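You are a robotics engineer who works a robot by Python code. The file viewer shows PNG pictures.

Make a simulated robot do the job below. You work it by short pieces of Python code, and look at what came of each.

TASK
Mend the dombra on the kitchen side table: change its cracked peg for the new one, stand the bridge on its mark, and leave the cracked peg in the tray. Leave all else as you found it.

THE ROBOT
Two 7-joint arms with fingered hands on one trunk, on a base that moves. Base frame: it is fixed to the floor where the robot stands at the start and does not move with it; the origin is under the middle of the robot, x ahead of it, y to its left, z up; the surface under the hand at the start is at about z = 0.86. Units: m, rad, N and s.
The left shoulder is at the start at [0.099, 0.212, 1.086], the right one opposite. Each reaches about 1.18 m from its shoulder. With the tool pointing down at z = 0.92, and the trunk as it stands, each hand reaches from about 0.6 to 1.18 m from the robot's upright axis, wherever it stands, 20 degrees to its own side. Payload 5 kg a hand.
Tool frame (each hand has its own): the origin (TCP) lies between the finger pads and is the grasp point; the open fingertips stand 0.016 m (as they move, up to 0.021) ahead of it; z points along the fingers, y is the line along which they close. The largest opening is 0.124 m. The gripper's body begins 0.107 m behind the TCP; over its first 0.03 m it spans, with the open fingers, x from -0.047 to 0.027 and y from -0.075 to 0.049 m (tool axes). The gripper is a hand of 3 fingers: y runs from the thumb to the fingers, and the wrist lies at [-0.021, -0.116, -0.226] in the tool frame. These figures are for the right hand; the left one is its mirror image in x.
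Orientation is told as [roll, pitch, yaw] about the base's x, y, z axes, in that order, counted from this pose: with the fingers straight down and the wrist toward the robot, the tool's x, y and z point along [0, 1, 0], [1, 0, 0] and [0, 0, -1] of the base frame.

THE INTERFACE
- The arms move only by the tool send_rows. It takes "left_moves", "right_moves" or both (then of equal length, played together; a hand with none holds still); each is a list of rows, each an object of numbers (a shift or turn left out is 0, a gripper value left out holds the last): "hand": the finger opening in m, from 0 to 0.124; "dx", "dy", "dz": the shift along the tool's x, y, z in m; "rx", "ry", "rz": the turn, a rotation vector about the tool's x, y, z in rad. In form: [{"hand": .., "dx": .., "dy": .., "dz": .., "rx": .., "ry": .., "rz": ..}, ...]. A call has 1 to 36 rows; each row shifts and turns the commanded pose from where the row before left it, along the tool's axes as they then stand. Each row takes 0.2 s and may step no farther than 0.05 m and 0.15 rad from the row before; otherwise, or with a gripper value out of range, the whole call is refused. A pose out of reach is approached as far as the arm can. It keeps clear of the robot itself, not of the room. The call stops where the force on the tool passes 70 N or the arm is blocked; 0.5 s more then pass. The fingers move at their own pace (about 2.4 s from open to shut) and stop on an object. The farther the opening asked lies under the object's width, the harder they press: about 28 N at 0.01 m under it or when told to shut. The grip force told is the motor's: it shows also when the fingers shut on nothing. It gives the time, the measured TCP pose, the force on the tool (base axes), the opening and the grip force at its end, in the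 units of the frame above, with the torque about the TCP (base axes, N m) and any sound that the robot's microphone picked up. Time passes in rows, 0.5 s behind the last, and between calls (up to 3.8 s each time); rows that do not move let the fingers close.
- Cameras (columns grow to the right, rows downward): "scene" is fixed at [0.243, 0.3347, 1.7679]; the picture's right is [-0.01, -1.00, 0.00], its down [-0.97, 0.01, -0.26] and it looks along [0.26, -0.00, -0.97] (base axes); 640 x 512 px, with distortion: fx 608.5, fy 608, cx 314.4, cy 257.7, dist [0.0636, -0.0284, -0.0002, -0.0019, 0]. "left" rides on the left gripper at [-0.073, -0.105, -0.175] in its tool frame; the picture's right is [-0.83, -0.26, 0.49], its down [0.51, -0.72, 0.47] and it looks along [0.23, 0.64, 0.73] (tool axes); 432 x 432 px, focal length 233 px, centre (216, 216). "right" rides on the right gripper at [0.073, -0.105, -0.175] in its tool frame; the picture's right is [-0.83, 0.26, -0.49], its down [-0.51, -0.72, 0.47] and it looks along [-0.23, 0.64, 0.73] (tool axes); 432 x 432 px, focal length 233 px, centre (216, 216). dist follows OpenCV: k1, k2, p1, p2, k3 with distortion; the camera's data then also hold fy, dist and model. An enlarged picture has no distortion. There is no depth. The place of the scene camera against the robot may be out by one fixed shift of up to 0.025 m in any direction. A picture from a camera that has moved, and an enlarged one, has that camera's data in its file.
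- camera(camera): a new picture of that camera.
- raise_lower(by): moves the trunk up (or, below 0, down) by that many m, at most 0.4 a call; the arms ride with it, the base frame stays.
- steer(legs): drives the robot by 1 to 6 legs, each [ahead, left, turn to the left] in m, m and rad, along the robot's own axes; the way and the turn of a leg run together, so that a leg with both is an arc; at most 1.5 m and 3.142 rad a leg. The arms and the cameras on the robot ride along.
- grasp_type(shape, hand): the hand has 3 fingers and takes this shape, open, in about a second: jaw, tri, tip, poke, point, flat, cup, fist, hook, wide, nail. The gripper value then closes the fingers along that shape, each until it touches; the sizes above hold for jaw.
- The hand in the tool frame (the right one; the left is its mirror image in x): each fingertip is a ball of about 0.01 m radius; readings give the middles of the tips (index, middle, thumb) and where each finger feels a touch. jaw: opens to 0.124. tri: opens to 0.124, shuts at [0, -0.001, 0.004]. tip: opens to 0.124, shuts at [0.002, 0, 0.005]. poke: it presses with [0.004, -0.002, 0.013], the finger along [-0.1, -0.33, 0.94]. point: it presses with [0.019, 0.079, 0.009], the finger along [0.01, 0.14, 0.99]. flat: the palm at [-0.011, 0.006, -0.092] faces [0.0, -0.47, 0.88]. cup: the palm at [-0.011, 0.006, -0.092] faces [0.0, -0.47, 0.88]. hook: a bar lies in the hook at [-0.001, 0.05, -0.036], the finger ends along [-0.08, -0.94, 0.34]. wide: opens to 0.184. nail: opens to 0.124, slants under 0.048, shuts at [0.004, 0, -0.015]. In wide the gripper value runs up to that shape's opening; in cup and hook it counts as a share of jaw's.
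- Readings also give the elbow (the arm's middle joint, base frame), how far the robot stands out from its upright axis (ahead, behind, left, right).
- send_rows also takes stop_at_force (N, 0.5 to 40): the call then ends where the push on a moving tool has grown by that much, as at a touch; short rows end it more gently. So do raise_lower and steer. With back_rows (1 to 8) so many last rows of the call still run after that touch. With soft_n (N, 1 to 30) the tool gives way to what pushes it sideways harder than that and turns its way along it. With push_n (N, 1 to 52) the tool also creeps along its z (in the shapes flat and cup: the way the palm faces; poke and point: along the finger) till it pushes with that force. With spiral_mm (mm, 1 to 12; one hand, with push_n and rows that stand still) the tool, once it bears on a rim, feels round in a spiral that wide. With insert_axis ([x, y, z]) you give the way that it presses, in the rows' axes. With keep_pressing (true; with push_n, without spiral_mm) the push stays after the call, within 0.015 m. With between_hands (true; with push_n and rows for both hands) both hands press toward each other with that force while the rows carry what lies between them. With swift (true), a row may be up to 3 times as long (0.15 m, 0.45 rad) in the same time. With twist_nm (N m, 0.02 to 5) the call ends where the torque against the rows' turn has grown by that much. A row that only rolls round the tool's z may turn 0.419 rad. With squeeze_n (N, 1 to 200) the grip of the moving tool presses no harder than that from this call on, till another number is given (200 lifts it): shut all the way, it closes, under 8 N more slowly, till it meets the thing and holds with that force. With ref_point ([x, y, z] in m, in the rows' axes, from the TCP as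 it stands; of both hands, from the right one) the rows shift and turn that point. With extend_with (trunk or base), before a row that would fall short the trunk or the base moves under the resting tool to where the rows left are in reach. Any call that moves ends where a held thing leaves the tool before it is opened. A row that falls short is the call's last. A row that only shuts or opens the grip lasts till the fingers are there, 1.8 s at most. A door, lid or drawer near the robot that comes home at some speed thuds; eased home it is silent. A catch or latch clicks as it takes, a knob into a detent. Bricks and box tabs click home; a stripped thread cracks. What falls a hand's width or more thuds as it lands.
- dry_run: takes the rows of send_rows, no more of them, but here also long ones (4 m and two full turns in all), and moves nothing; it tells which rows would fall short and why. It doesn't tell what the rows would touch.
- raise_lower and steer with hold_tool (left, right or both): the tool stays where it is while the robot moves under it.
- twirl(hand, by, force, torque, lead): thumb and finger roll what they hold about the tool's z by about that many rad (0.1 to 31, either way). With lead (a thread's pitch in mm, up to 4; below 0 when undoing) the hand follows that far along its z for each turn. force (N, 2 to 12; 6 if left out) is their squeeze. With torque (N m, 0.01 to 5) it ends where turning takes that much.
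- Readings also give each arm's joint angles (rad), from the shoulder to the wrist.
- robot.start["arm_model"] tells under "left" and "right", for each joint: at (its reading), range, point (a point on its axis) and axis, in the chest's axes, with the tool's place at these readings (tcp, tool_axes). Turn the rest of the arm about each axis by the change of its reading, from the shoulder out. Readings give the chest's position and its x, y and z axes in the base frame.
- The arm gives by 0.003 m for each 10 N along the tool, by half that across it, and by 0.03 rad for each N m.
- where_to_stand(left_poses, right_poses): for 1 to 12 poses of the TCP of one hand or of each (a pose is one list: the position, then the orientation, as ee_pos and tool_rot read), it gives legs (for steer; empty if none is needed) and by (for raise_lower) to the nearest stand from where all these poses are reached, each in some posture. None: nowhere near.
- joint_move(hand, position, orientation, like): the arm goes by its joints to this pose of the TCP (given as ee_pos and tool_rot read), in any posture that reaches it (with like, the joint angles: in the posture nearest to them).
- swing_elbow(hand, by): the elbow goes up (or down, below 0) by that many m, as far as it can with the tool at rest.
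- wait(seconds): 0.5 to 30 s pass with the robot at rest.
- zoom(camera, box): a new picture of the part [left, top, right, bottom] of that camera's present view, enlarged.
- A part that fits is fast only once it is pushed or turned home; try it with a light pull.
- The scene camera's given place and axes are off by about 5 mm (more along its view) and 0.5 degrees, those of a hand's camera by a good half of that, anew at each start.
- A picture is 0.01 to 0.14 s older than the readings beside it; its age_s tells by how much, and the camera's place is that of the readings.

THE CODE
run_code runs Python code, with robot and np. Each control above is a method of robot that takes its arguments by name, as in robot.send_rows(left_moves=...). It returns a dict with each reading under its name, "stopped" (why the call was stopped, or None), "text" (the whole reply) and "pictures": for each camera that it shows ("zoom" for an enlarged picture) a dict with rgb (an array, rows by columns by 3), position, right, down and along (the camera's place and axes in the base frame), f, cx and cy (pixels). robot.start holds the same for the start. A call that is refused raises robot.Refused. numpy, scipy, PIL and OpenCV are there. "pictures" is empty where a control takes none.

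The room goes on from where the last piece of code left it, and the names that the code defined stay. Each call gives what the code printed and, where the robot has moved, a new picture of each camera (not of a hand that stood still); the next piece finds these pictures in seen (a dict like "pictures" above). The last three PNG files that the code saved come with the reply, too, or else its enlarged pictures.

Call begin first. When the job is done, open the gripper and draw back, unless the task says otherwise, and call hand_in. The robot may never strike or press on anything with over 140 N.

Request:
begin()

```text
The code runs in /workdir/runs/start0.
time_s: 0.0
left_ee_pos: [0.5441, 0.6718, 0.9938]
left_tool_rot: [0.0, 0.001, 0.001]
left_force: [0.6, 0.0, -0.7]
left_wrist_torque: [-0.03, -0.01, -0.01]
left_width: 0.1234
left_gripper_force: 0.1
left_shape: jaw
left_fingertips: [[-0.0083, 0.071, 0.0037], [0.016, 0.0712, 0.0052], [-0.0003, -0.0726, 0.0017]]
left_joint angles: [0.511, 1.166, 0.841, 1.89, 1.307, -1.691, 0.01]
left_elbow: [0.1016, 0.6634, 0.9202]
right_ee_pos: [0.6014, 0.0035, 1.0373]
right_tool_rot: [-0.001, 0.0, -0.002]
right_force: [-0.5, -0.2, 1.0]
right_wrist_torque: [0.0, -0.02, 0.0]
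right_width: 0.1235
right_gripper_force: 0.1
right_shape: jaw
right_fingertips: [[0.0089, 0.0713, 0.0034], [-0.016, 0.0724, 0.0054], [0.0, -0.0718, 0.0022]]
right_joint angles: [2.185, 0.527, -1.101, 2.238, -1.981, 1.976, -1.651]
right_elbow: [0.5302, -0.4244, 1.094]
trunk travel left (down, up): [-0.275, 0.288]
robot x, y, heading: [0.0024, 0.001, -0.0]
stands out: [0.697, 0.297, 0.767, 0.513]
chest position: [0.0827, -0.0002, 1.0984]
chest axes: [[0.8074, 0.0, -0.59], [0.0, 1.0, 0.0], [0.59, 0.0, 0.8074]]
at 0 s; pictures: scene, right, left
```

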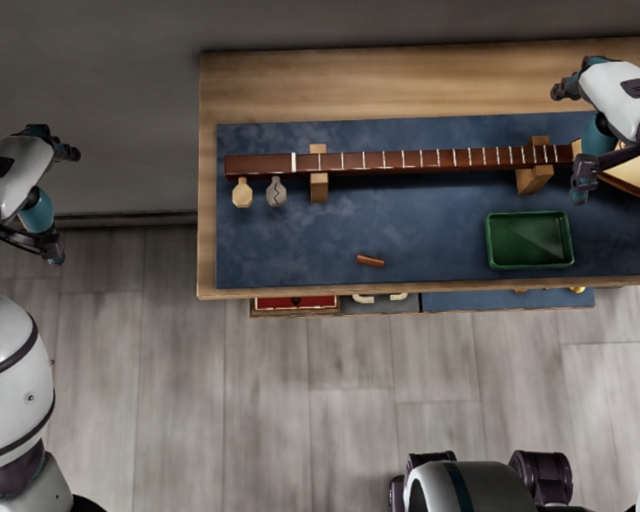

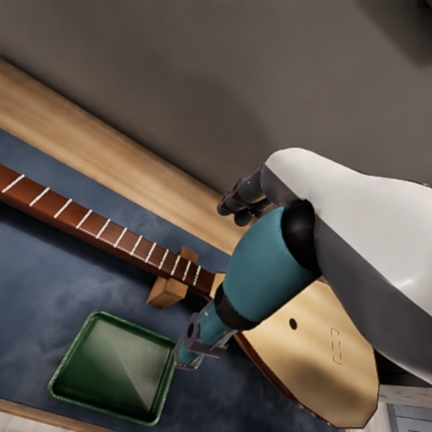

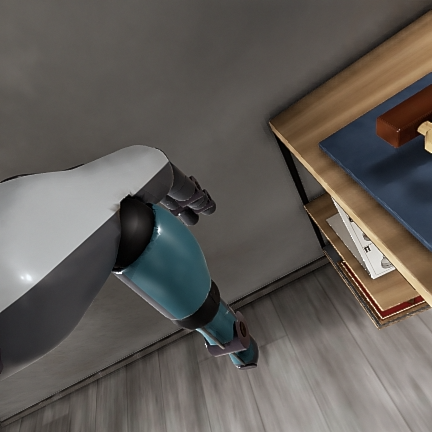

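```python
import numpy as np, json
from PIL import Image
print(robot.start.keys())
for k,v in robot.start.items():
    if k not in('pictures','text'): print(k, v)
for c,p in robot.start['pictures'].items():
    print(c,{k:v for k,v in p.items() if k!='rgb'})
z1=robot.zoom(camera='scene',box=[210,130,340,234])
z2=robot.zoom(camera='scene',box=[330,225,410,289])
z3=robot.zoom(camera='right',box=[240,270,400,430])
print({k:v for k,v in z1['pictures']['zoom'].items() if k!='rgb'}, z1['pictures']['zoom']['rgb'].shape)
```

```text
dict_keys(['stopped', 'text', 'time_s', 'left_ee_pos', 'left_tool_rot', 'left_force', 'left_wrist_torque', 'left_width', 'left_gripper_force', 'left_shape', 'left_fingertips', 'left_joint angles', 'left_elbow', 'right_ee_pos', 'right_tool_rot', 'right_force', 'right_wrist_torque', 'right_width', 'right_gripper_force', 'right_shape', 'right_fingertips', 'right_joint angles', 'right_elbow', 'trunk travel left (down, up)', 'robot x, y, heading', 'stands out', 'chest position', 'chest axes', 'pictures', 'arm_model'])
stopped None
time_s 0.0
left_ee_pos [0.5441, 0.6718, 0.9938]
left_tool_rot [0.0, 0.001, 0.001]
left_force [0.6, 0.0, -0.7]
left_wrist_torque [-0.03, -0.01, -0.01]
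left_width 0.1234
left_gripper_force 0.1
left_shape jaw
left_fingertips [[-0.0083, 0.071, 0.0037], [0.016, 0.0712, 0.0052], [-0.0003, -0.0726, 0.0017]]
left_joint angles [0.511, 1.166, 0.841, 1.89, 1.307, -1.691, 0.01]
left_elbow [0.1016, 0.6634, 0.9202]
right_ee_pos [0.6014, 0.0035, 1.0373]
right_tool_rot [-0.001, 0.0, -0.002]
right_force [-0.5, -0.2, 1.0]
right_wrist_torque [0.0, -0.02, 0.0]
right_width 0.1235
right_gripper_force 0.1
right_shape jaw
right_fingertips [[0.0089, 0.0713, 0.0034], [-0.016, 0.0724, 0.0054], [0.0, -0.0718, 0.0022]]
right_joint angles [2.185, 0.527, -1.101, 2.238, -1.981, 1.976, -1.651]
right_elbow [0.5302, -0.4244, 1.094]
trunk travel left (down, up) [-0.275, 0.288]
robot x, y, heading [0.0024, 0.001, -0.0]
stands out [0.697, 0.297, 0.767, 0.513]
chest position [0.0827, -0.0002, 1.0984]
chest axes [[0.8074, 0.0, -0.59], [0.0, 1.0, 0.0], [0.59, 0.0, 0.8074]]
arm_model {'left': {'at': [0.51051, 1.16623, 0.84142, 1.88949, 1.30708, -1.69053, 0.00995], 'range': [[-1.15192, 2.96706], [-0.40143, 2.56563], [-2.56563, 2.56563], [0.03491, 2.51327], [-2.86234, 2.86234], [-2.00713, 2.00713], [-3.00197, 3.00197]], 'point': [[0.02, 0.1279, 0.0], [0.02, 0.2117, 0.0], [0.0476, 0.3437, -0.0493], [0.1209, 0.662, -0.1312], [0.1548, 0.6954, 0.0067], [0.2069, 0.6926, 0.3024], [0.2596, 0.6926, 0.2864]], 'axis': [[0.0, -1.0, 0.0], [0.8725, 0.0, 0.4887], [-0.1924, -0.9193, 0.3435], [0.9499, -0.2623, -0.1701], [-0.1737, 0.0093, -0.9847], [-0.0033, -1.0, -0.0088], [-0.957, 0.0006, 0.2901]], 'slides': [False, False, False, False, False, False, False], 'tcp': [0.4334, 0.6711, 0.1886], 'tool_axes': [[0.0004, 1.0, -0.0006], [0.8076, 0.0, 0.5897], [0.5897, -0.0007, -0.8076]]}, 'right': {'at': [2.18463, 0.52726, -1.1006, 2.23804, -1.98182, 1.97519, -1.65178], 'range': [[-1.15192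, 2.96706], [-0.40143, 2.56563], [-2.56563, 2.56563], [0.03491, 2.51327], [-2.86234, 2.86234], [-2.00713, 2.00713], [-3.00197, 3.00197]], 'point': [[0.02, -0.128, 0.0], [0.02, -0.2117, 0.0], [0.1214, -0.2839, 0.0714], [0.3617, -0.4248, 0.2607], [0.334, -0.2923, 0.315], [0.2276, -0.0171, 0.3708], [0.2803, -0.0172, 0.3548]], 'axis': [[0.0, -1.0, 0.0], [0.576, 0.0, -0.8174], [0.7064, -0.5032, 0.4978], [-0.6999, -0.3915, 0.5974], [-0.3541, 0.9166, 0.1858], [-0.289, 0.0817, -0.9538], [0.957, -0.0008, -0.2901]], 'slides': [False, False, False, False, False, False, False], 'tcp': [0.4541, 0.0041, 0.2569], 'tool_axes': [[0.001, 1.0, 0.0004], [0.8076, -0.001, 0.5897], [0.5897, -0.0002, -0.8076]]}}
scene {'position': array([0.243 , 0.3347, 1.7679]), 'right': array([-0.0115, -0.9999,  0.    ]), 'down': array([-0.9666,  0.0111, -0.2561]), 'along': array([ 0.2561, -0.0029, -0.9666]), 'f': 608.5, 'cx': 314.4, 'cy': 257.7, 'fy': 608.0, 'dist': array([ 0.0636, -0.0284, -0.0002, -0.0019,  0.    ]), 'model': 'radial', 'age_s': 0.115}
right {'position': array([0.4954, 0.0778, 1.2136]), 'right': array([ 0.2599, -0.8303,  0.493 ]), 'down': array([-0.7217, -0.5062, -0.4722]), 'along': array([ 0.6416, -0.2331, -0.7308]), 'f': 232.8, 'cx': 216.0, 'cy': 216.0, 'age_s': 0.132}
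left {'position': array([0.4391, 0.5987, 1.1689]), 'right': array([-0.2606, -0.8308, -0.4918]), 'down': array([-0.7216,  0.5061, -0.4726]), 'along': array([ 0.6415,  0.2316, -0.7313]), 'f': 232.8, 'cx': 216.0, 'cy': 216.0, 'age_s': 0.107}
{'position': array([0.243 , 0.3347, 1.7679]), 'right': array([-0.0115, -0.9999,  0.    ]), 'down': array([-0.9666,  0.0111, -0.2561]), 'along': array([ 0.2561, -0.0029, -0.9666]), 'f': 3000.5, 'cx': 513.4, 'cy': 628.5, 'age_s': 0.115} (512, 640, 3)
at 0 s; pictures: 002_zoom.png, 003_zoom.png, 004_zoom.png
```

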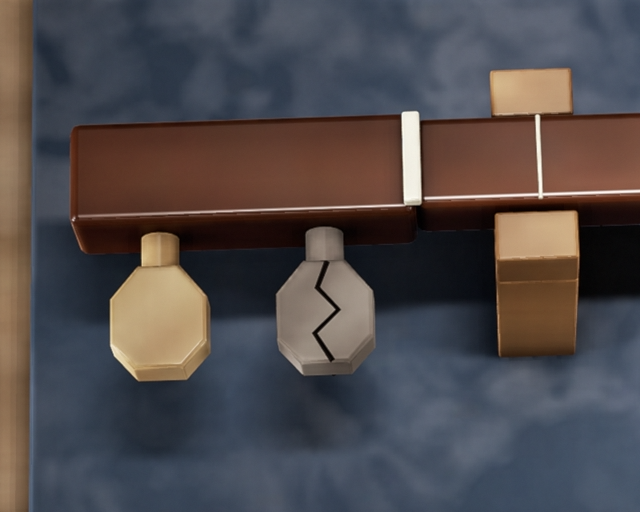

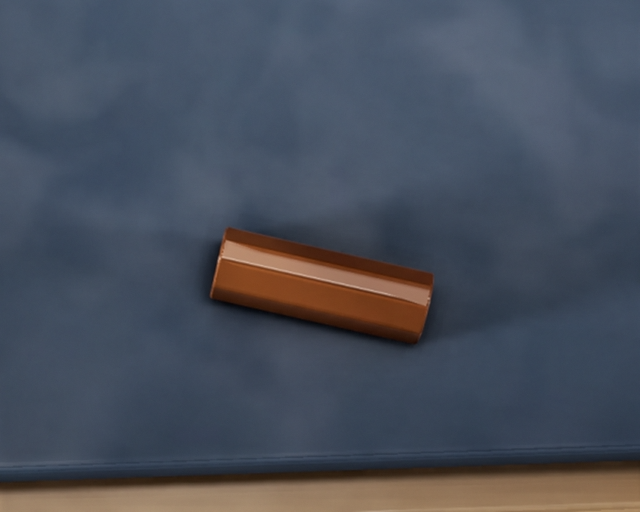

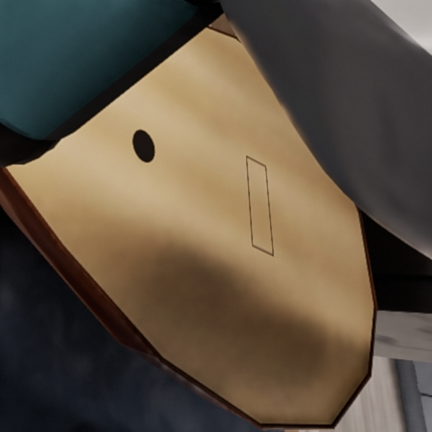

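```python
z1=robot.zoom(camera='scene',box=[470,110,640,300])
z2=robot.zoom(camera='scene',box=[230,260,430,340])
z3=robot.zoom(camera='left',box=[280,60,432,340])
```

```text
at 0 s; pictures: 005_zoom.png, 006_zoom.png, 007_zoom.png
```

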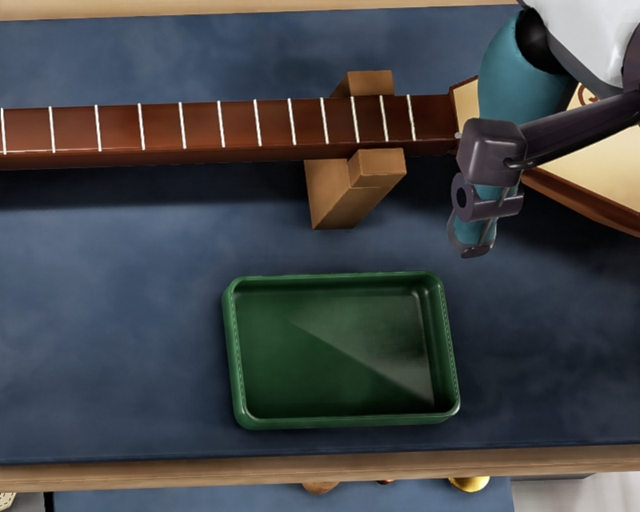

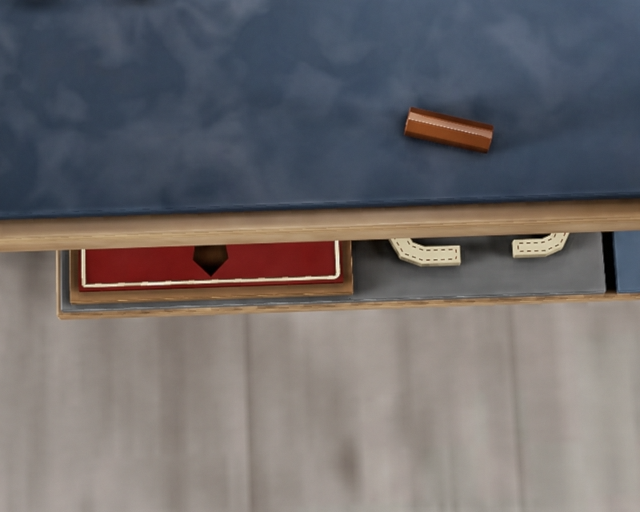

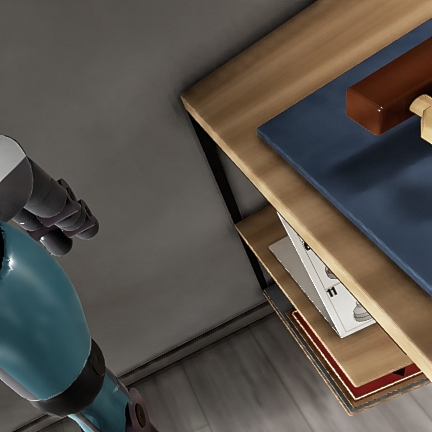

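```python
from scipy.spatial.transform import Rotation as Rot
import cv2
np.set_printoptions(precision=4,suppress=True)
R0=np.array([[0,1,0],[1,0,0],[0,0,-1.]]).T
def rpy2R(rpy): return Rot.from_euler('xyz',rpy).as_matrix()@R0
def R2rpy(R): return Rot.from_matrix(R@R0.T).as_euler('xyz')
S={'last':robot.start}
def upd(r):
    S['last']=r; return r
def pose(h,r=None):
    r=r or S['last']
    return np.array(r[h+'_ee_pos']), rpy2R(r[h+'_tool_rot'])
def mkrows(p0,Ra,p1,Rb,step=0.04,rstep=0.12,n=None,hand=None):
    p1=np.array(p1,float)
    rv=Rot.from_matrix(Ra.T@Rb).as_rotvec()
    if n is None: n=max(1,int(np.ceil(np.linalg.norm(p1-p0)/step)),int(np.ceil(np.linalg.norm(rv)/rstep)))
    rows=[];R=Ra.copy()
    for i in range(n):
        d=R.T@((p1-p0)/n)
        row=dict(dx=d[0],dy=d[1],dz=d[2],rx=rv[0]/n,ry=rv[1]/n,rz=rv[2]/n)
        row={k:float(v) for k,v in row.items()}
        if hand is not None: row['hand']=hand
        rows.append(row); R=R@Rot.from_rotvec(rv/n).as_matrix()
    return rows
def rep(r,h):
    print('t',r['time_s'],'stopped',r['stopped'])
    for k in ['ee_pos','tool_rot','force','wrist_torque','width','gripper_force','joint angles','elbow']:
        print('  ',h,k,r.get(h+'_'+k))
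def goto(h,p,R=None,step=0.04,rstep=0.12,n=None,hand=None,quiet=False,**kw):
    p0,Ra=pose(h)
    if R is None: R=Ra
    R=np.array(R,float)
    if R.shape==(3,): R=rpy2R(R)
    rows=mkrows(p0,Ra,p,R,step,rstep,n,hand)
    while rows:
        r=upd(robot.send_rows(**{h+'_moves':rows[:36]},**kw)); rows=rows[36:]
        if r['stopped']: break
    if not quiet: rep(r,h)
    return r
def dry(h,p,R=None):
    p0,Ra=pose(h)
    if R is None: R=Ra
    R=np.array(R,float)
    if R.shape==(3,): R=rpy2R(R)
    rows=mkrows(p0,Ra,p,R,0.05,0.15)
    if len(rows)>36: rows=mkrows(p0,Ra,p,R,n=36)
    r=robot.dry_run(**{h+'_moves':rows}); print(r['text']); return r
def ray(pic,u,v):
    if 'dist' in pic and pic.get('dist') is not None:
        K=np.array([[pic['f'],0,pic['cx']],[0,pic.get('fy',pic['f']),pic['cy']],[0,0,1]])
        x,y=cv2.undistortPoints(np.array([[[u,v]]],float),K,np.array(pic['dist']))[0,0]
    else:
        x=(u-pic['cx'])/pic['f'];y=(v-pic['cy'])/pic['f']
    d=x*np.array(pic['right'])+y*np.array(pic['down'])+np.array(pic['along'])
    return np.array(pic['position']),d/np.linalg.norm(d)
def onz(pic,u,v,z):
    o,d=ray(pic,u,v); return o+d*(z-o[2])/d[2]
def tri(obs):
    A=np.zeros((3,3));b=np.zeros(3);rs=[]
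    for pic,u,v in obs:
        o,d=ray(pic,u,v);M=np.eye(3)-np.outer(d,d);A+=M;b+=M@o;rs.append((o,M))
    X=np.linalg.solve(A,b)
    return X,[round(float(np.linalg.norm(M@(X-o))),4) for o,M in rs]
def proj(pic,X):
    d=np.array(X)-np.array(pic['position'])
    z=d@np.array(pic['along'])
    return np.array([pic['cx']+pic['f']*(d@np.array(pic['right']))/z,pic['cy']+pic['f']*(d@np.array(pic['down']))/z])
def zoom(c,box): return robot.zoom(camera=c,box=[int(b) for b in box])['pictures']['zoom']
sc=robot.start['pictures']['scene']
for n,(u,v) in dict(tl=(200,53),bl=(197,298),br=(639,283),bridge=(370,260),tray=(529,240),peg1=(242,195),peg2=(276,193)).items():
    print(n,onz(sc,u,v,0.86),onz(sc,u,v,0.92))
r=goto('right',[0.56,-0.15,1.17])
```

```text
tl [0.8412 0.5195 0.86  ] [0.8016 0.5073 0.92  ]
bl [0.4225 0.5101 0.86  ] [0.4106 0.4985 0.92  ]
br [ 0.4384 -0.157   0.86  ] [ 0.4255 -0.1245  0.92  ]
bridge [0.4789 0.2463 0.86  ] [0.4633 0.2521 0.92  ]
tray [ 0.508  -0.0003  0.86  ] [0.4905 0.0218 0.92  ]
peg1 [0.5877 0.4454 0.86  ] [0.5649 0.4381 0.92  ]
peg2 [0.5905 0.3916 0.86  ] [0.5675 0.3879 0.92  ]
t 1.9 stopped None
   right ee_pos [0.56, -0.1477, 1.1692]
   right tool_rot [-0.001, 0.0, -0.001]
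   right force [-0.2, 0.6, -0.2]
   right wrist_torque [0.0, 0.0, -0.04]
   right width 0.1241
   right gripper_force 0.1
   right joint angles [2.569, 0.923, -1.169, 2.253, -1.585, 1.813, -1.847]
   right elbow [0.3833, -0.5733, 1.2175]
at 2 s; pictures: scene, right
```

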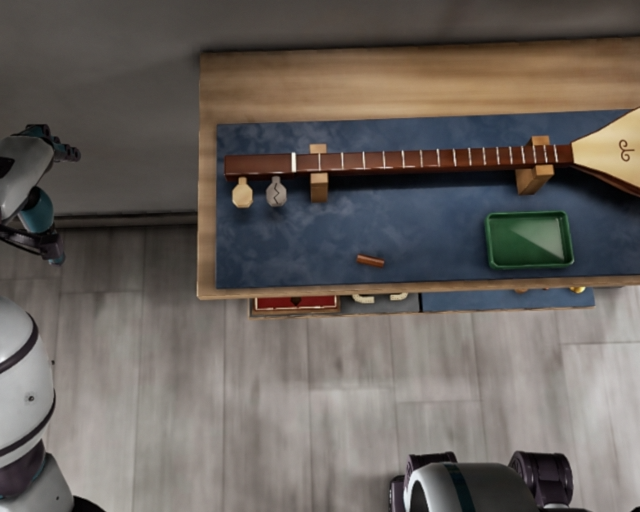

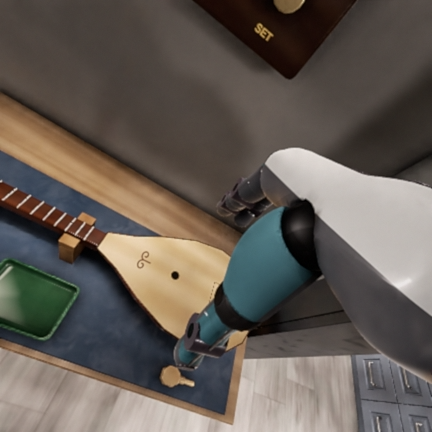

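```python
picA=seen['right']
zA=zoom('right',[140,335,220,415])
print(onz(picA,178,377,0.87))
r=goto('right',[0.50,-0.33,1.10])
```

```text
[ 0.4945 -0.2604  0.87  ]
t 3.6 stopped None
   right ee_pos [0.4988, -0.3298, 1.1006]
   right tool_rot [-0.001, 0.0, -0.001]
   right force [-0.1, -0.2, 0.9]
   right wrist_torque [-0.01, 0.03, 0.02]
   right width 0.1242
   right gripper_force 0.0
   right joint angles [2.414, 1.477, -1.08, 2.417, -1.55, 1.642, -2.21]
   right elbow [0.1672, -0.6875, 1.1246]
at 4 s; pictures: scene, right, 010_zoom.png
```

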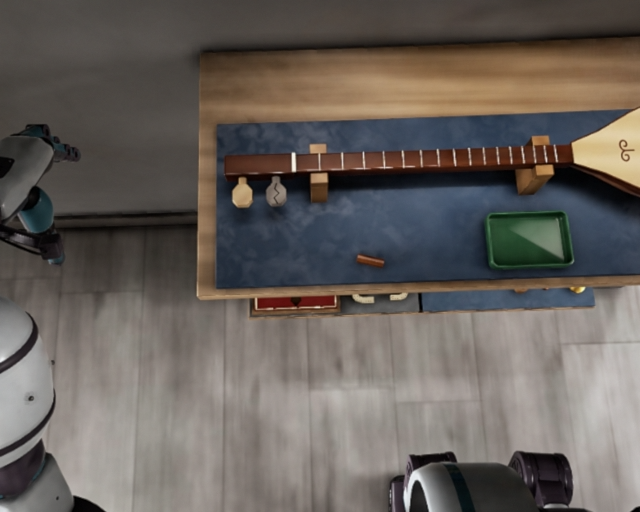

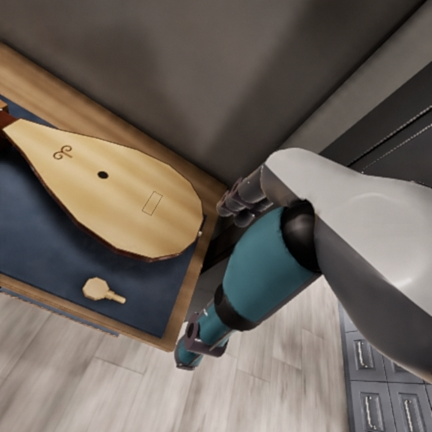

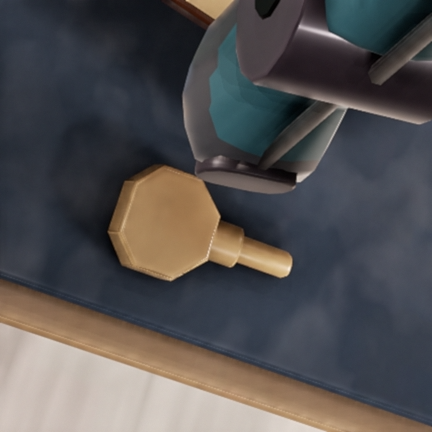

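```python
picB=seen['right']
zB=zoom('right',[70,255,142,327])
zBm=zoom('right',[90,150,190,250])
zBa=zoom('right',[0,100,230,330])
```

```text
at 4 s; pictures: 013_zoom.png, 014_zoom.png, 015_zoom.png
```

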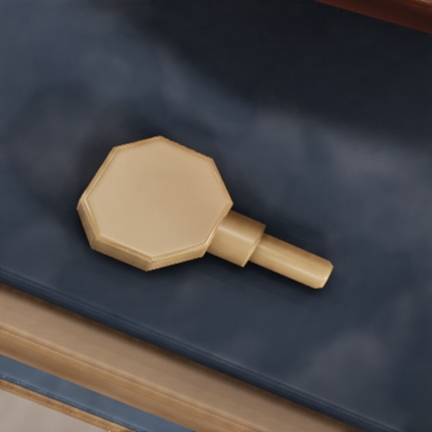

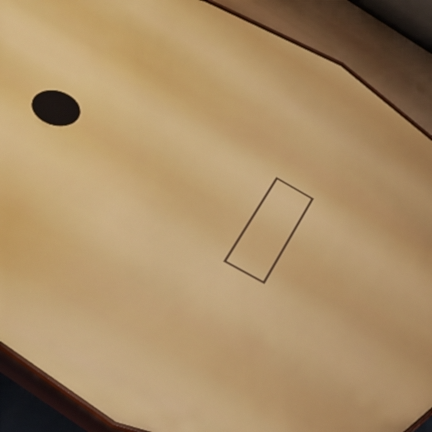

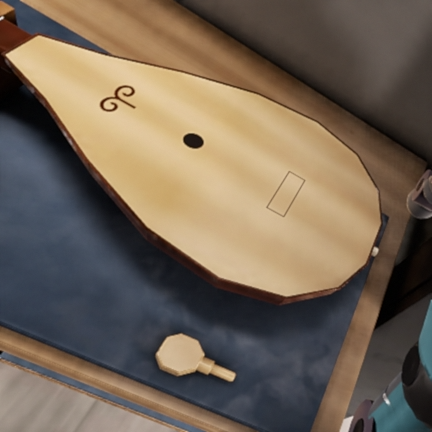

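```python
print({k:v for k,v in zB.items() if k!='rgb'}); print({k:v for k,v in picB.items() if k!='rgb'})
def synth(pic,box):
    s=432/(box[2]-box[0]); q=dict(pic); q['f']=pic['f']*s; q['cx']=(pic['cx']-box[0])*s; q['cy']=(pic['cy']-box[1])*s; return q
z0=synth(robot.start['pictures']['right'],[240,270,400,430])
A=[(246.5,156),(267,166),(273.5,256),(253,246),(143.5,146)]
B=[(276.5,178),(313,199),(264.5,282.5),(224.5,261.5),(56,108)]
for a,b in zip(A,B): print(tri([(z0,*a),(zBm,*b)]))
print('peg')
for a,b in [((288,265),(326,274)),((170,219),(156,196)),((240,246),(256,243))]:
    print(tri([(zA,*a),(zB,*b)]))
```

```text
{'position': array([ 0.3946, -0.2579,  1.2757]), 'right': array([ 0.2622, -0.8309,  0.4908]), 'down': array([-0.7229, -0.506 , -0.4705]), 'along': array([ 0.6392, -0.2314, -0.7333]), 'f': 1397.0, 'cx': 876.0, 'cy': -234.0, 'age_s': 0.127}
{'position': array([ 0.3946, -0.2579,  1.2757]), 'right': array([ 0.2622, -0.8309,  0.4908]), 'down': array([-0.7229, -0.506 , -0.4705]), 'along': array([ 0.6392, -0.2314, -0.7333]), 'f': 232.8, 'cx': 216.0, 'cy': 216.0, 'age_s': 0.127}
(array([ 0.6475, -0.2408,  0.9574]), [0.0001, 0.0001])
(array([ 0.6478, -0.2568,  0.9578]), [0.0003, 0.0003])
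(array([ 0.6025, -0.2575,  0.9574]), [0.0002, 0.0002])
(array([ 0.602 , -0.2417,  0.9576]), [0.0, 0.0])
(array([ 0.6234, -0.1644,  0.9574]), [0.0001, 0.0001])
peg
(array([ 0.4931, -0.2897,  0.8778]), [0.0005, 0.0005])
(array([ 0.4923, -0.2435,  0.8821]), [0.0003, 0.0003])
(array([ 0.4927, -0.2704,  0.8796]), [0.0003, 0.0003])
at 4 s; pictures: none, as the robot has not moved
```

```python
r=goto('left',[0.5441,0.6718,1.06],quiet=True)
r=goto('left',[0.52,0.54,1.04])
picL1=robot.camera(camera='left')['pictures']['left']
print(proj(picL1,[0.56,0.39,0.945]))
c=proj(picL1,[0.57,0.41,0.945])
zL1=zoom('left',[c[0]-55,c[1]-55,c[0]+55,c[1]+55])
```

```text
t 5.8 stopped None
   left ee_pos [0.5199, 0.5423, 1.0388]
   left tool_rot [0.003, -0.002, 0.001]
   left force [-0.3, 0.6, -0.1]
   left wrist_torque [-0.03, -0.01, -0.04]
   left width 0.1234
   left gripper_force 0.0
   left joint angles [0.548, 1.218, 0.812, 2.164, 1.377, -1.761, 0.326]
   left elbow [0.1105, 0.6747, 0.9492]
[353.6802 199.7249]
at 6 s; pictures: scene, left, 019_zoom.png
```

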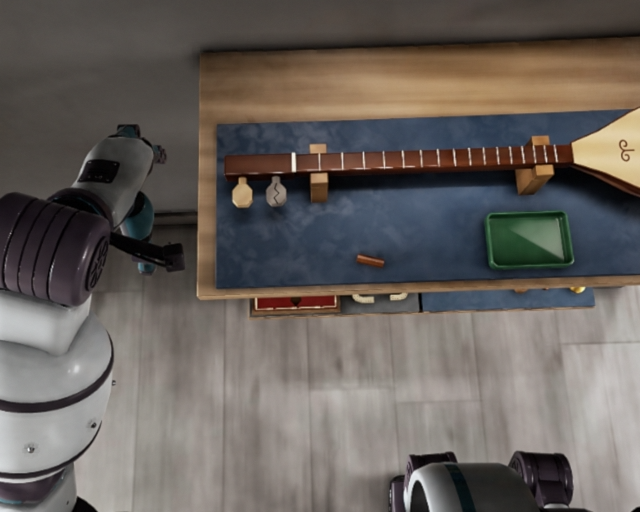

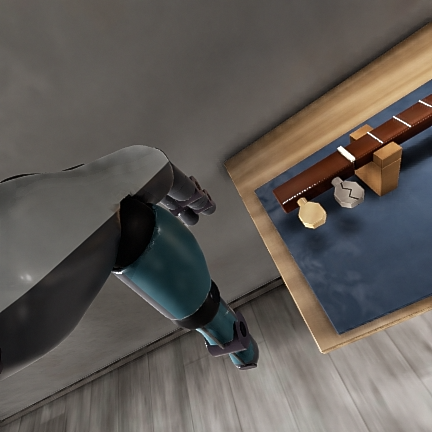

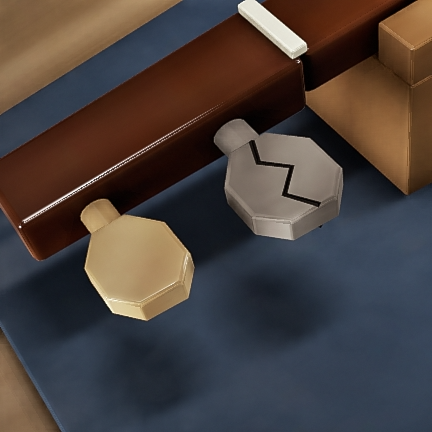

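```python
dry('left',[0.45,0.46,1.0])
dry('left',[0.56,0.44,1.02])
```

```text
every row is in reach
left fingertips at the last pose, as now bent (base frame): [[0.521, 0.449, 0.997], [0.521, 0.474, 0.996], [0.378, 0.458, 0.999]]
every row is in reach
left fingertips at the last pose, as now bent (base frame): [[0.631, 0.429, 1.017], [0.631, 0.454, 1.016], [0.488, 0.438, 1.019]]
at 6 s; pictures: scene
```

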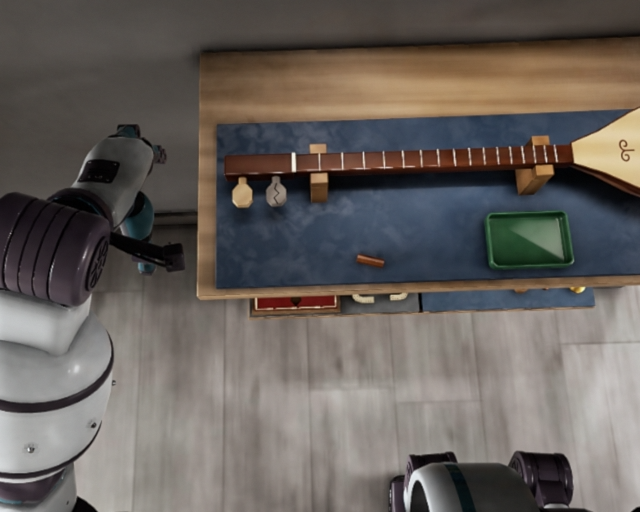

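```python
r=goto('left',[0.45,0.46,1.0])
picL2=robot.camera(camera='left')['pictures']['left']
c=proj(picL2,[0.57,0.41,0.945])
zL2=zoom('left',[c[0]-50,c[1]-50,c[0]+50,c[1]+50])
c=proj(picL2,[0.475,0.25,0.875]);print(c)
```

```text
t 6.9 stopped None
   left ee_pos [0.4497, 0.4584, 1.0019]
   left tool_rot [0.003, -0.004, 0.001]
   left force [-0.6, -0.1, -0.1]
   left wrist_torque [-0.01, 0.02, -0.02]
   left width 0.1236
   left gripper_force 0.0
   left joint angles [0.365, 1.136, 0.984, 2.449, 1.419, -1.787, 0.506]
   left elbow [0.0724, 0.6596, 0.9195]
[411.3422 198.2257]
at 7 s; pictures: scene, left, 026_zoom.png
```

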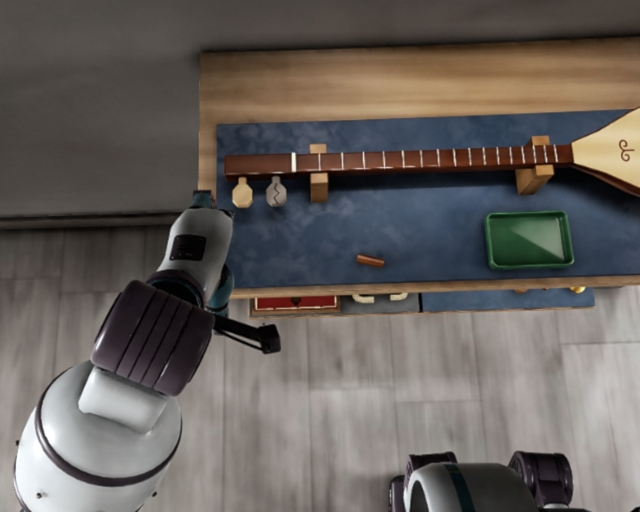

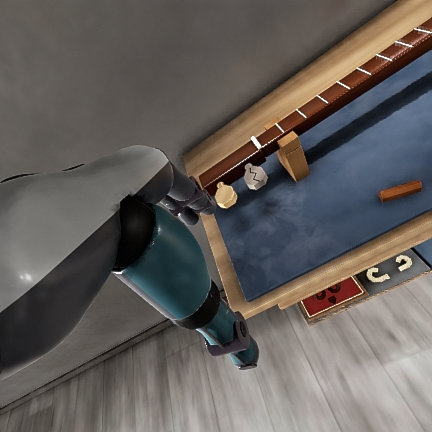

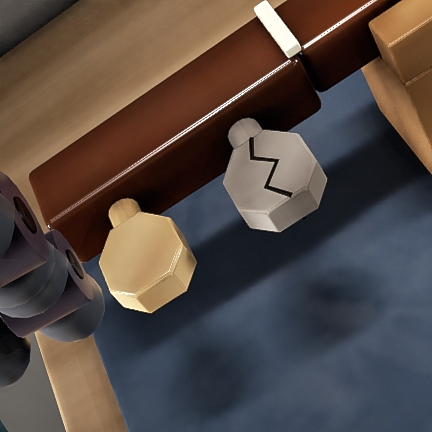

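```python
zS=zoom('scene',[210,130,340,234])
a=[(251,140),(258,163),(291,166),(284,194),(320,205),(22,225),(300,61),(36,260)]
b=[(251,138),(251,158),(277,161),(266,187),(291,195),(50,227),(296,60),None]
s=[(326,261),(317,287),(338,309),(315,334),(332,360),(74,217),(414,208),(84,254)]
for i in range(len(a)):
    if b[i]: print(i,tri([(zL1,*a[i]),(zL2,*b[i])]),tri([(zL1,*a[i]),(zL2,*b[i]),(zS,*s[i])]))
    else: print(i,tri([(zL1,*a[i]),(zS,*s[i])]))
zL2b=zoom('left',[372,162,432,222])
zL2p=zoom('left',[235,155,279,199])
```

```text
0 (array([0.5853, 0.3888, 0.9514]), [0.0003, 0.0003]) (array([0.572 , 0.3888, 0.9628]), [0.0064, 0.001, 0.0068])
1 (array([0.5764, 0.3921, 0.9523]), [0.0005, 0.0005]) (array([0.5642, 0.3916, 0.9629]), [0.0063, 0.0012, 0.0071])
2 (array([0.5705, 0.3857, 0.9511]), [0.0003, 0.0003]) (array([0.5582, 0.3856, 0.9619]), [0.0065, 0.0013, 0.0074])
3 (array([0.5633, 0.3926, 0.9514]), [0.0003, 0.0003]) (array([0.5507, 0.3922, 0.9627]), [0.0068, 0.0014, 0.0077])
4 (array([0.5544, 0.3875, 0.9518]), [0.0005, 0.0005]) (array([0.5432, 0.3872, 0.9618]), [0.0065, 0.0017, 0.0077])
5 (array([0.5968, 0.4605, 0.9566]), [0.0, 0.0]) (array([0.5811, 0.4578, 0.9712]), [0.0055, 0.0021, 0.0041])
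6 (array([0.5976, 0.3646, 0.9574]), [0.0004, 0.0004]) (array([0.587 , 0.3644, 0.965 ]), [0.0058, 0.0017, 0.0073])
7 (array([0.5714, 0.4585, 0.9664]), [0.0058, 0.0058])
at 7 s; pictures: 028_zoom.png, 029_zoom.png, 030_zoom.png
```

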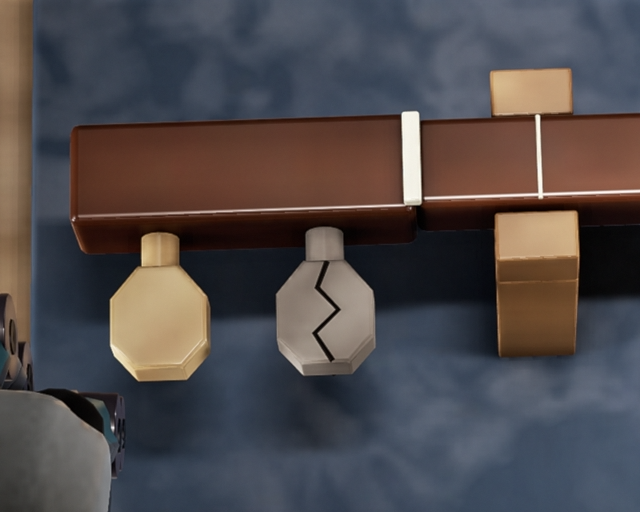

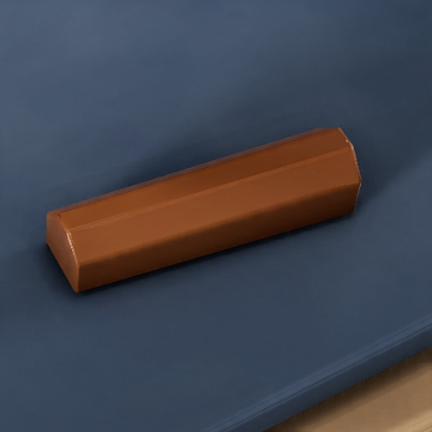

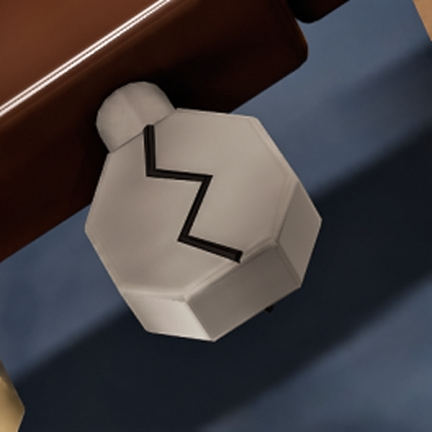

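```python
for p in [(106,155),(175,108),(257,117),(299,181),(277,242),(186,298),(118,290),(85,228)]: print(p,onz(zL2p,*p,0.9512))
# thickness: vertical edges
for top,bot in [((277,243),(303,286)),((186,300),(213,341)),((299,183),(322,222))]:
    T=onz(zL2p,*top,0.9505);o,d=ray(zL2p,*bot); t=((T-o)[:2]@d[:2])/(d[:2]@d[:2]); print(T,o+t*d)
print('good peg'); 
for p in [(99,262),(109,232),(138,211),(172,218),(188,251)]: print(p,onz(zL2,*p,0.9512))
Rpull=np.array([[0,-1,0],[0,0,-1],[1,0,0.]]).T
print(R2rpy(Rpull))
rp=[float(x) for x in R2rpy(Rpull)]
w=robot.where_to_stand(left_poses=[[0.57,0.389,0.945]+rp,[0.47,0.389,0.945]+rp,[0.48,0.2,1.0]+rp],right_poses=[[0.492,-0.245,0.88,0,0,0],[0.625,-0.249,0.97,0,0,0],[0.49,0.246,0.88,0,0,1.4],[0.52,0.0,0.88,0,0,0]])
print(w['text'])
```

```text
(106, 155) [0.5856 0.3956 0.9512]
(175, 108) [0.5861 0.3842 0.9512]
(257, 117) [0.5758 0.3756 0.9512]
(299, 181) [0.5613 0.3756 0.9512]
(277, 242) [0.5541 0.3821 0.9512]
(186, 298) [0.5542 0.3958 0.9512]
(118, 290) [0.562  0.4031 0.9512]
(85, 228) [0.5755 0.403  0.9512]
[0.5546 0.3822 0.9505] [0.5546 0.3822 0.9406]
[0.5545 0.396  0.9505] [0.5545 0.396  0.9407]
[0.5617 0.3757 0.9505] [0.5617 0.3756 0.9417]
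good peg
(99, 262) [0.5754 0.4504 0.9512]
(109, 232) [0.5848 0.4435 0.9512]
(138, 211) [0.5857 0.4317 0.9512]
(172, 218) [0.5744 0.4225 0.9512]
(188, 251) [0.5584 0.4224 0.9512]
solution.py:74: UserWarning: Gimbal lock detected. Setting third angle to zero since it is not possible to uniquely determine all angles.
[3.1416 1.5708 0.    ]
legs: [[-0.225, 0.0, 0.0]]
by: 0.0
at 7 s; pictures: scene
```

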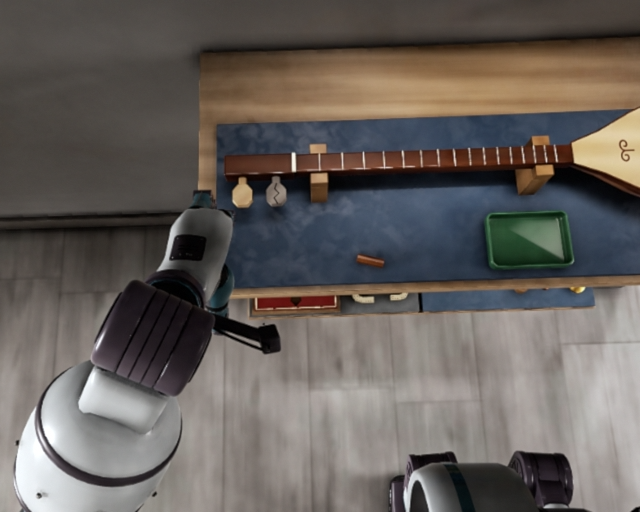

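```python
import warnings; warnings.filterwarnings('ignore')
print(onz(picB,350,330,0.0),onz(picB,360,432,0.0), onz(picB,310,280,0))
r=goto('left',[0.45,0.55,1.10],quiet=True)
dry('left',[0.15,0.75,1.10],[0,0,2.0])
dry('left',[0.0,0.75,1.10],[0,0,2.4])
```

```text
[ 1.2113 -2.051   0.    ] [ 0.587  -2.0469  0.    ] [ 1.4435 -1.6133  0.    ]
every row is in reach
left fingertips at the last pose, as now bent (base frame): [[0.13, 0.82, 1.097], [0.107, 0.811, 1.096], [0.181, 0.686, 1.098]]
every row is in reach
left fingertips at the last pose, as now bent (base frame): [[-0.045, 0.806, 1.096], [-0.062, 0.788, 1.095], [0.055, 0.703, 1.098]]
at 8 s; pictures: scene, left
```

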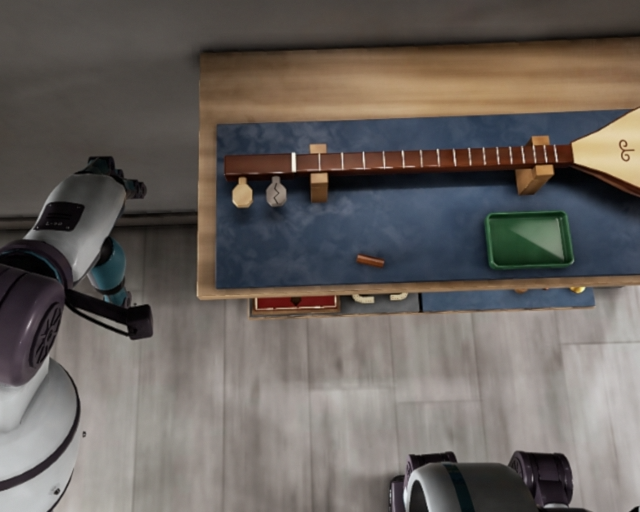

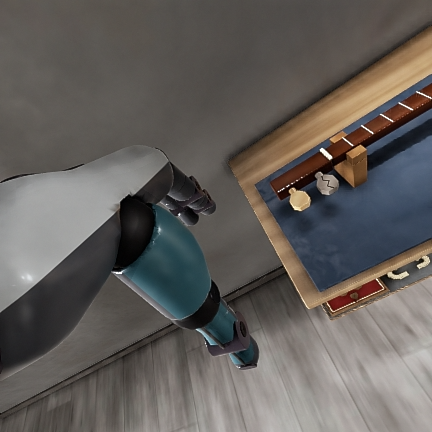

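```python
picL3=seen['left']
zL3=zoom('left',[265,125,375,235])
r=goto('left',[0.40,0.68,1.12],[0,0,1.3])
```

```text
t 11.0 stopped None
   left ee_pos [0.4015, 0.6824, 1.121]
   left tool_rot [0.003, 0.003, 1.303]
   left force [0.1, 0.1, -0.1]
   left wrist_torque [0.01, 0.01, 0.04]
   left width 0.1236
   left gripper_force 0.0
   left joint angles [-1.019, 1.264, 2.26, 2.122, 1.223, -2.014, 1.311]
   left elbow [-0.016, 0.6793, 1.1232]
at 11 s; pictures: scene, left, 037_zoom.png
```

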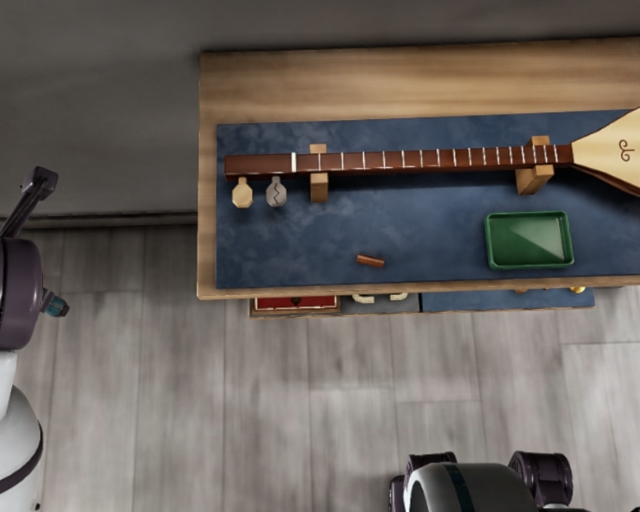

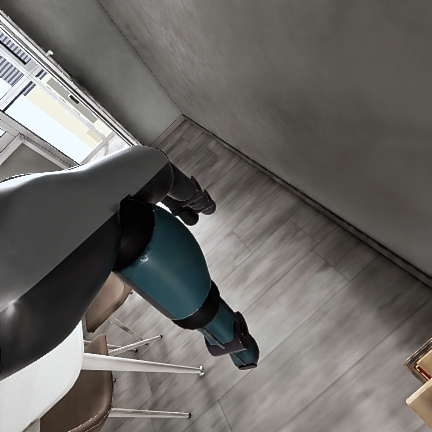

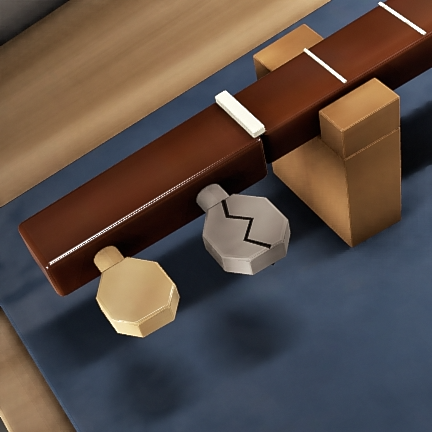

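```python
p=seen['left']
for n,uv,z in [('leg',(203,371),0),('chairleg',(190,415),0),('chairleg2',(162,336),0),('tableedge',(82,360),0.75),('tableedge2',(40,420),0.75),('chair',(112,400),0.45)]:
    print(n,onz(p,*uv,z))
dry('left',[0.15,0.72,1.15],[0,0,2.5])
```

```text
leg [-0.2557  0.9839  0.    ]
chairleg [-0.4198  0.864   0.    ]
chairleg2 [-0.4234  1.3142  0.    ]
tableedge [-0.2187  1.0085  0.75  ]
tableedge2 [-0.4092  0.9478  0.75  ]
chair [-0.4371  0.9896  0.45  ]
left hand would fall short: row 2, 3, 4, 5, 6, 7, 8 (row 2: joint 1, 6 at its end (1 is at the shoulder); short by 0.031 m and 0.157 rad; another posture of the arm reaches the last pose; with extend_with the robot looks for a place from which the rows are in reach)
left fingertips at the last pose, as now bent (base frame): [[0.098, 0.769, 1.145], [0.083, 0.75, 1.144], [0.207, 0.676, 1.147]]
at 11 s; pictures: scene
```

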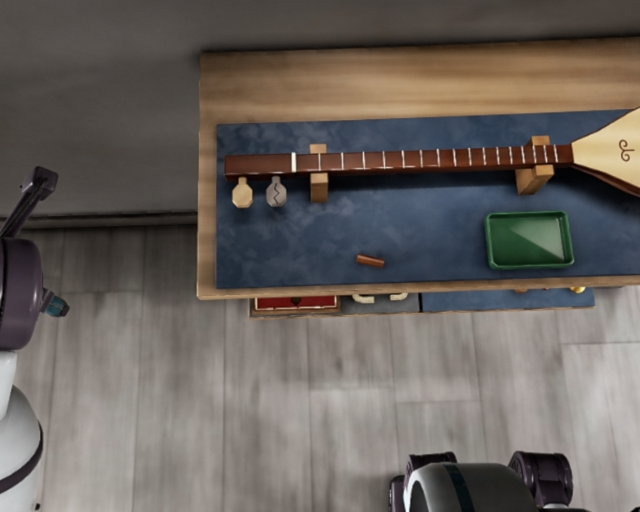

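```python
dry('left',[0.15,0.78,1.12],[0,0,1.7])
dry('left',[0.2,0.72,1.15],Rot.from_euler('y',0.6).as_matrix()@rpy2R([0,0,1.3]))
dry('left',[0.1,0.76,1.15],Rot.from_euler('y',0.5).as_matrix()@rpy2R([0,0,1.6]))
```

```text
every row is in reach
left fingertips at the last pose, as now bent (base frame): [[0.15, 0.851, 1.115], [0.125, 0.849, 1.114], [0.159, 0.708, 1.117]]
left hand would fall short: row 1, 2, 3, 4, 5 (row 1: joint 1, 6 at its end (1 is at the shoulder); short by 0.009 m and 0.035 rad; another posture of the arm reaches the last pose; with extend_with the robot looks for a place from which the rows are in reach)
left fingertips at the last pose, as now bent (base frame): [[0.22, 0.786, 1.13], [0.2, 0.793, 1.143], [0.183, 0.65, 1.158]]
left hand would fall short: row 2, 3, 4, 6 (row 2: joint 1, 6 at its end (1 is at the shoulder); short by 0.022 m and 0.052 rad; another posture of the arm reaches the last pose; with extend_with the robot looks for a place from which the rows are in reach)
left fingertips at the last pose, as now bent (base frame): [[0.104, 0.831, 1.142], [0.082, 0.831, 1.153], [0.101, 0.688, 1.145]]
at 11 s; pictures: scene
```

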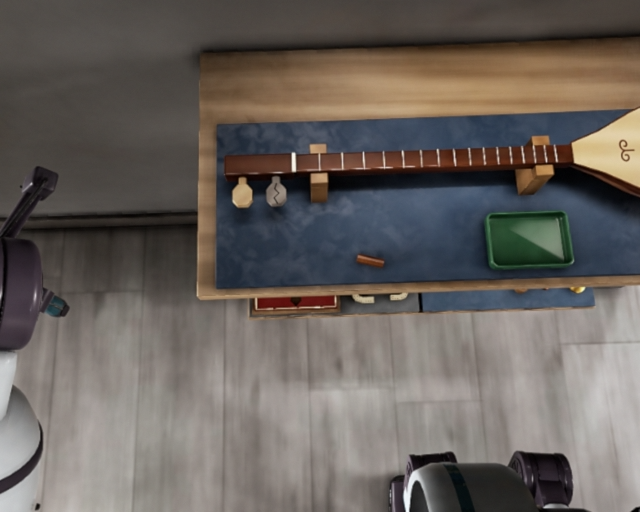

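```python
r=goto('left',[0.15,0.78,1.14],[0,0,1.7])
dry('left',[-0.02,0.76,1.14],[0,0,2.2])
```

```text
t 13.5 stopped None
   left ee_pos [0.1474, 0.7811, 1.1372]
   left tool_rot [-0.006, -0.003, 1.693]
   left force [0.6, -0.3, -1.2]
   left wrist_torque [-0.02, -0.03, 0.01]
   left width 0.1236
   left gripper_force 0.0
   left joint angles [-0.929, 0.805, 2.232, 2.082, 1.204, -2.004, 1.18]
   left elbow [-0.2139, 0.5751, 1.1086]
every row is in reach
left fingertips at the last pose, as now bent (base frame): [[-0.052, 0.82, 1.138], [-0.073, 0.806, 1.137], [0.025, 0.699, 1.14]]
at 13 s; pictures: scene, left
```

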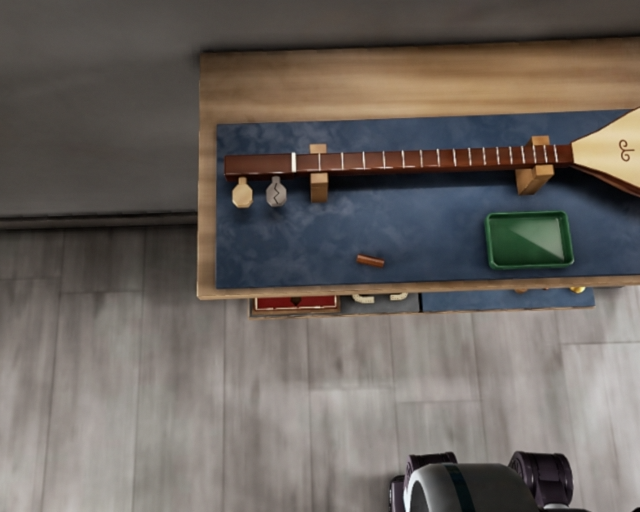

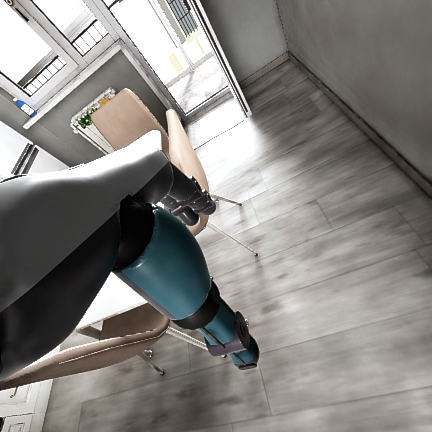

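```python
r=goto('left',[-0.02,0.76,1.16],[0,0,2.2])
p=robot.camera(camera='left')['pictures']['left']
for X in [(-0.3,0.3,0),(-0.6,0.3,0),(-0.6,0,0),(-0.6,-0.3,0),(-1,0,0)]: print(X,proj(p,X))
```

```text
t 15.3 stopped None
   left ee_pos [-0.018, 0.758, 1.1616]
   left tool_rot [0.004, -0.003, 2.207]
   left force [0.7, 0.8, -0.5]
   left wrist_torque [-0.02, 0.0, -0.01]
   left width 0.1236
   left gripper_force 0.0
   left joint angles [-1.136, 0.457, 2.26, 2.059, 1.328, -2.014, 1.435]
   left elbow [-0.3075, 0.4512, 1.1923]
(-0.3, 0.3, 0) [263.9344 435.3613]
(-0.6, 0.3, 0) [210.2626 403.4284]
(-0.6, 0, 0) [191.8747 478.1746]
(-0.6, -0.3, 0) [169.3197 569.8601]
(-1, 0, 0) [138.8801 431.9658]
at 15 s; pictures: scene, left
```

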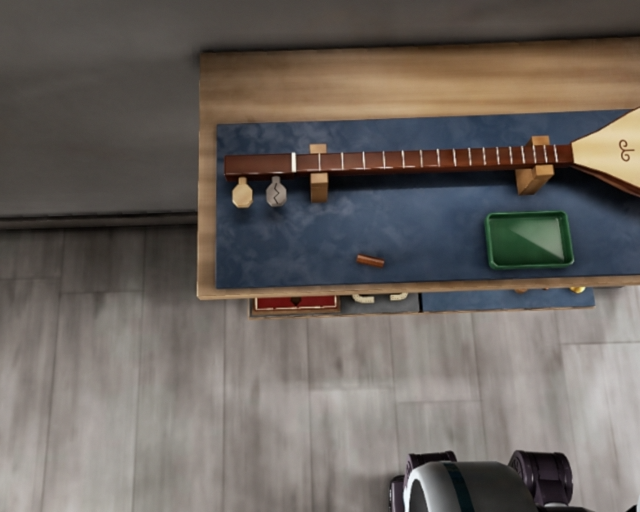

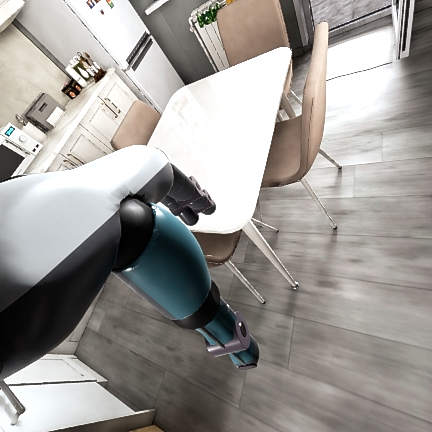

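```python
for uv in [(155,410),(133,411),(106,381),(78,355),(162,431),(150,426)]:
    print(uv,onz(p,*uv,0),onz(p,*uv,0.4))
zz=zoom('left',[0,290,220,432])
r=goto('left',[0.15,0.78,1.14],[0,0,1.7],quiet=True)
r=goto('left',[0.45,0.68,1.12],[0,0,0.6],quiet=True)
r=goto('left',[0.60,0.55,1.12],[0,0,0.0])
```

```text
(155, 410) [-0.9366  0.1317  0.    ] [-0.6247  0.3071  0.4   ]
(133, 411) [-1.0957  0.0607  0.    ] [-0.7362  0.2574  0.4   ]
(106, 381) [-1.4252  0.0977  0.    ] [-0.967   0.2832  0.4   ]
(78, 355) [-1.8544  0.121   0.    ] [-1.2677  0.2996  0.4   ]
(162, 431) [-0.846   0.0731  0.    ] [-0.5612  0.266   0.4   ]
(150, 426) [-0.936   0.0561  0.    ] [-0.6243  0.2541  0.4   ]
t 20.8 stopped None
   left ee_pos [0.6004, 0.5499, 1.1194]
   left tool_rot [0.002, -0.005, 0.002]
   left force [0.1, 0.1, 0.2]
   left wrist_torque [-0.03, 0.04, -0.02]
   left width 0.1236
   left gripper_force 0.0
   left joint angles [-0.724, 1.569, 1.943, 1.929, 1.546, -1.513, 0.358]
   left elbow [0.1247, 0.6907, 1.1071]
at 21 s; pictures: scene, left, 052_zoom.png
```

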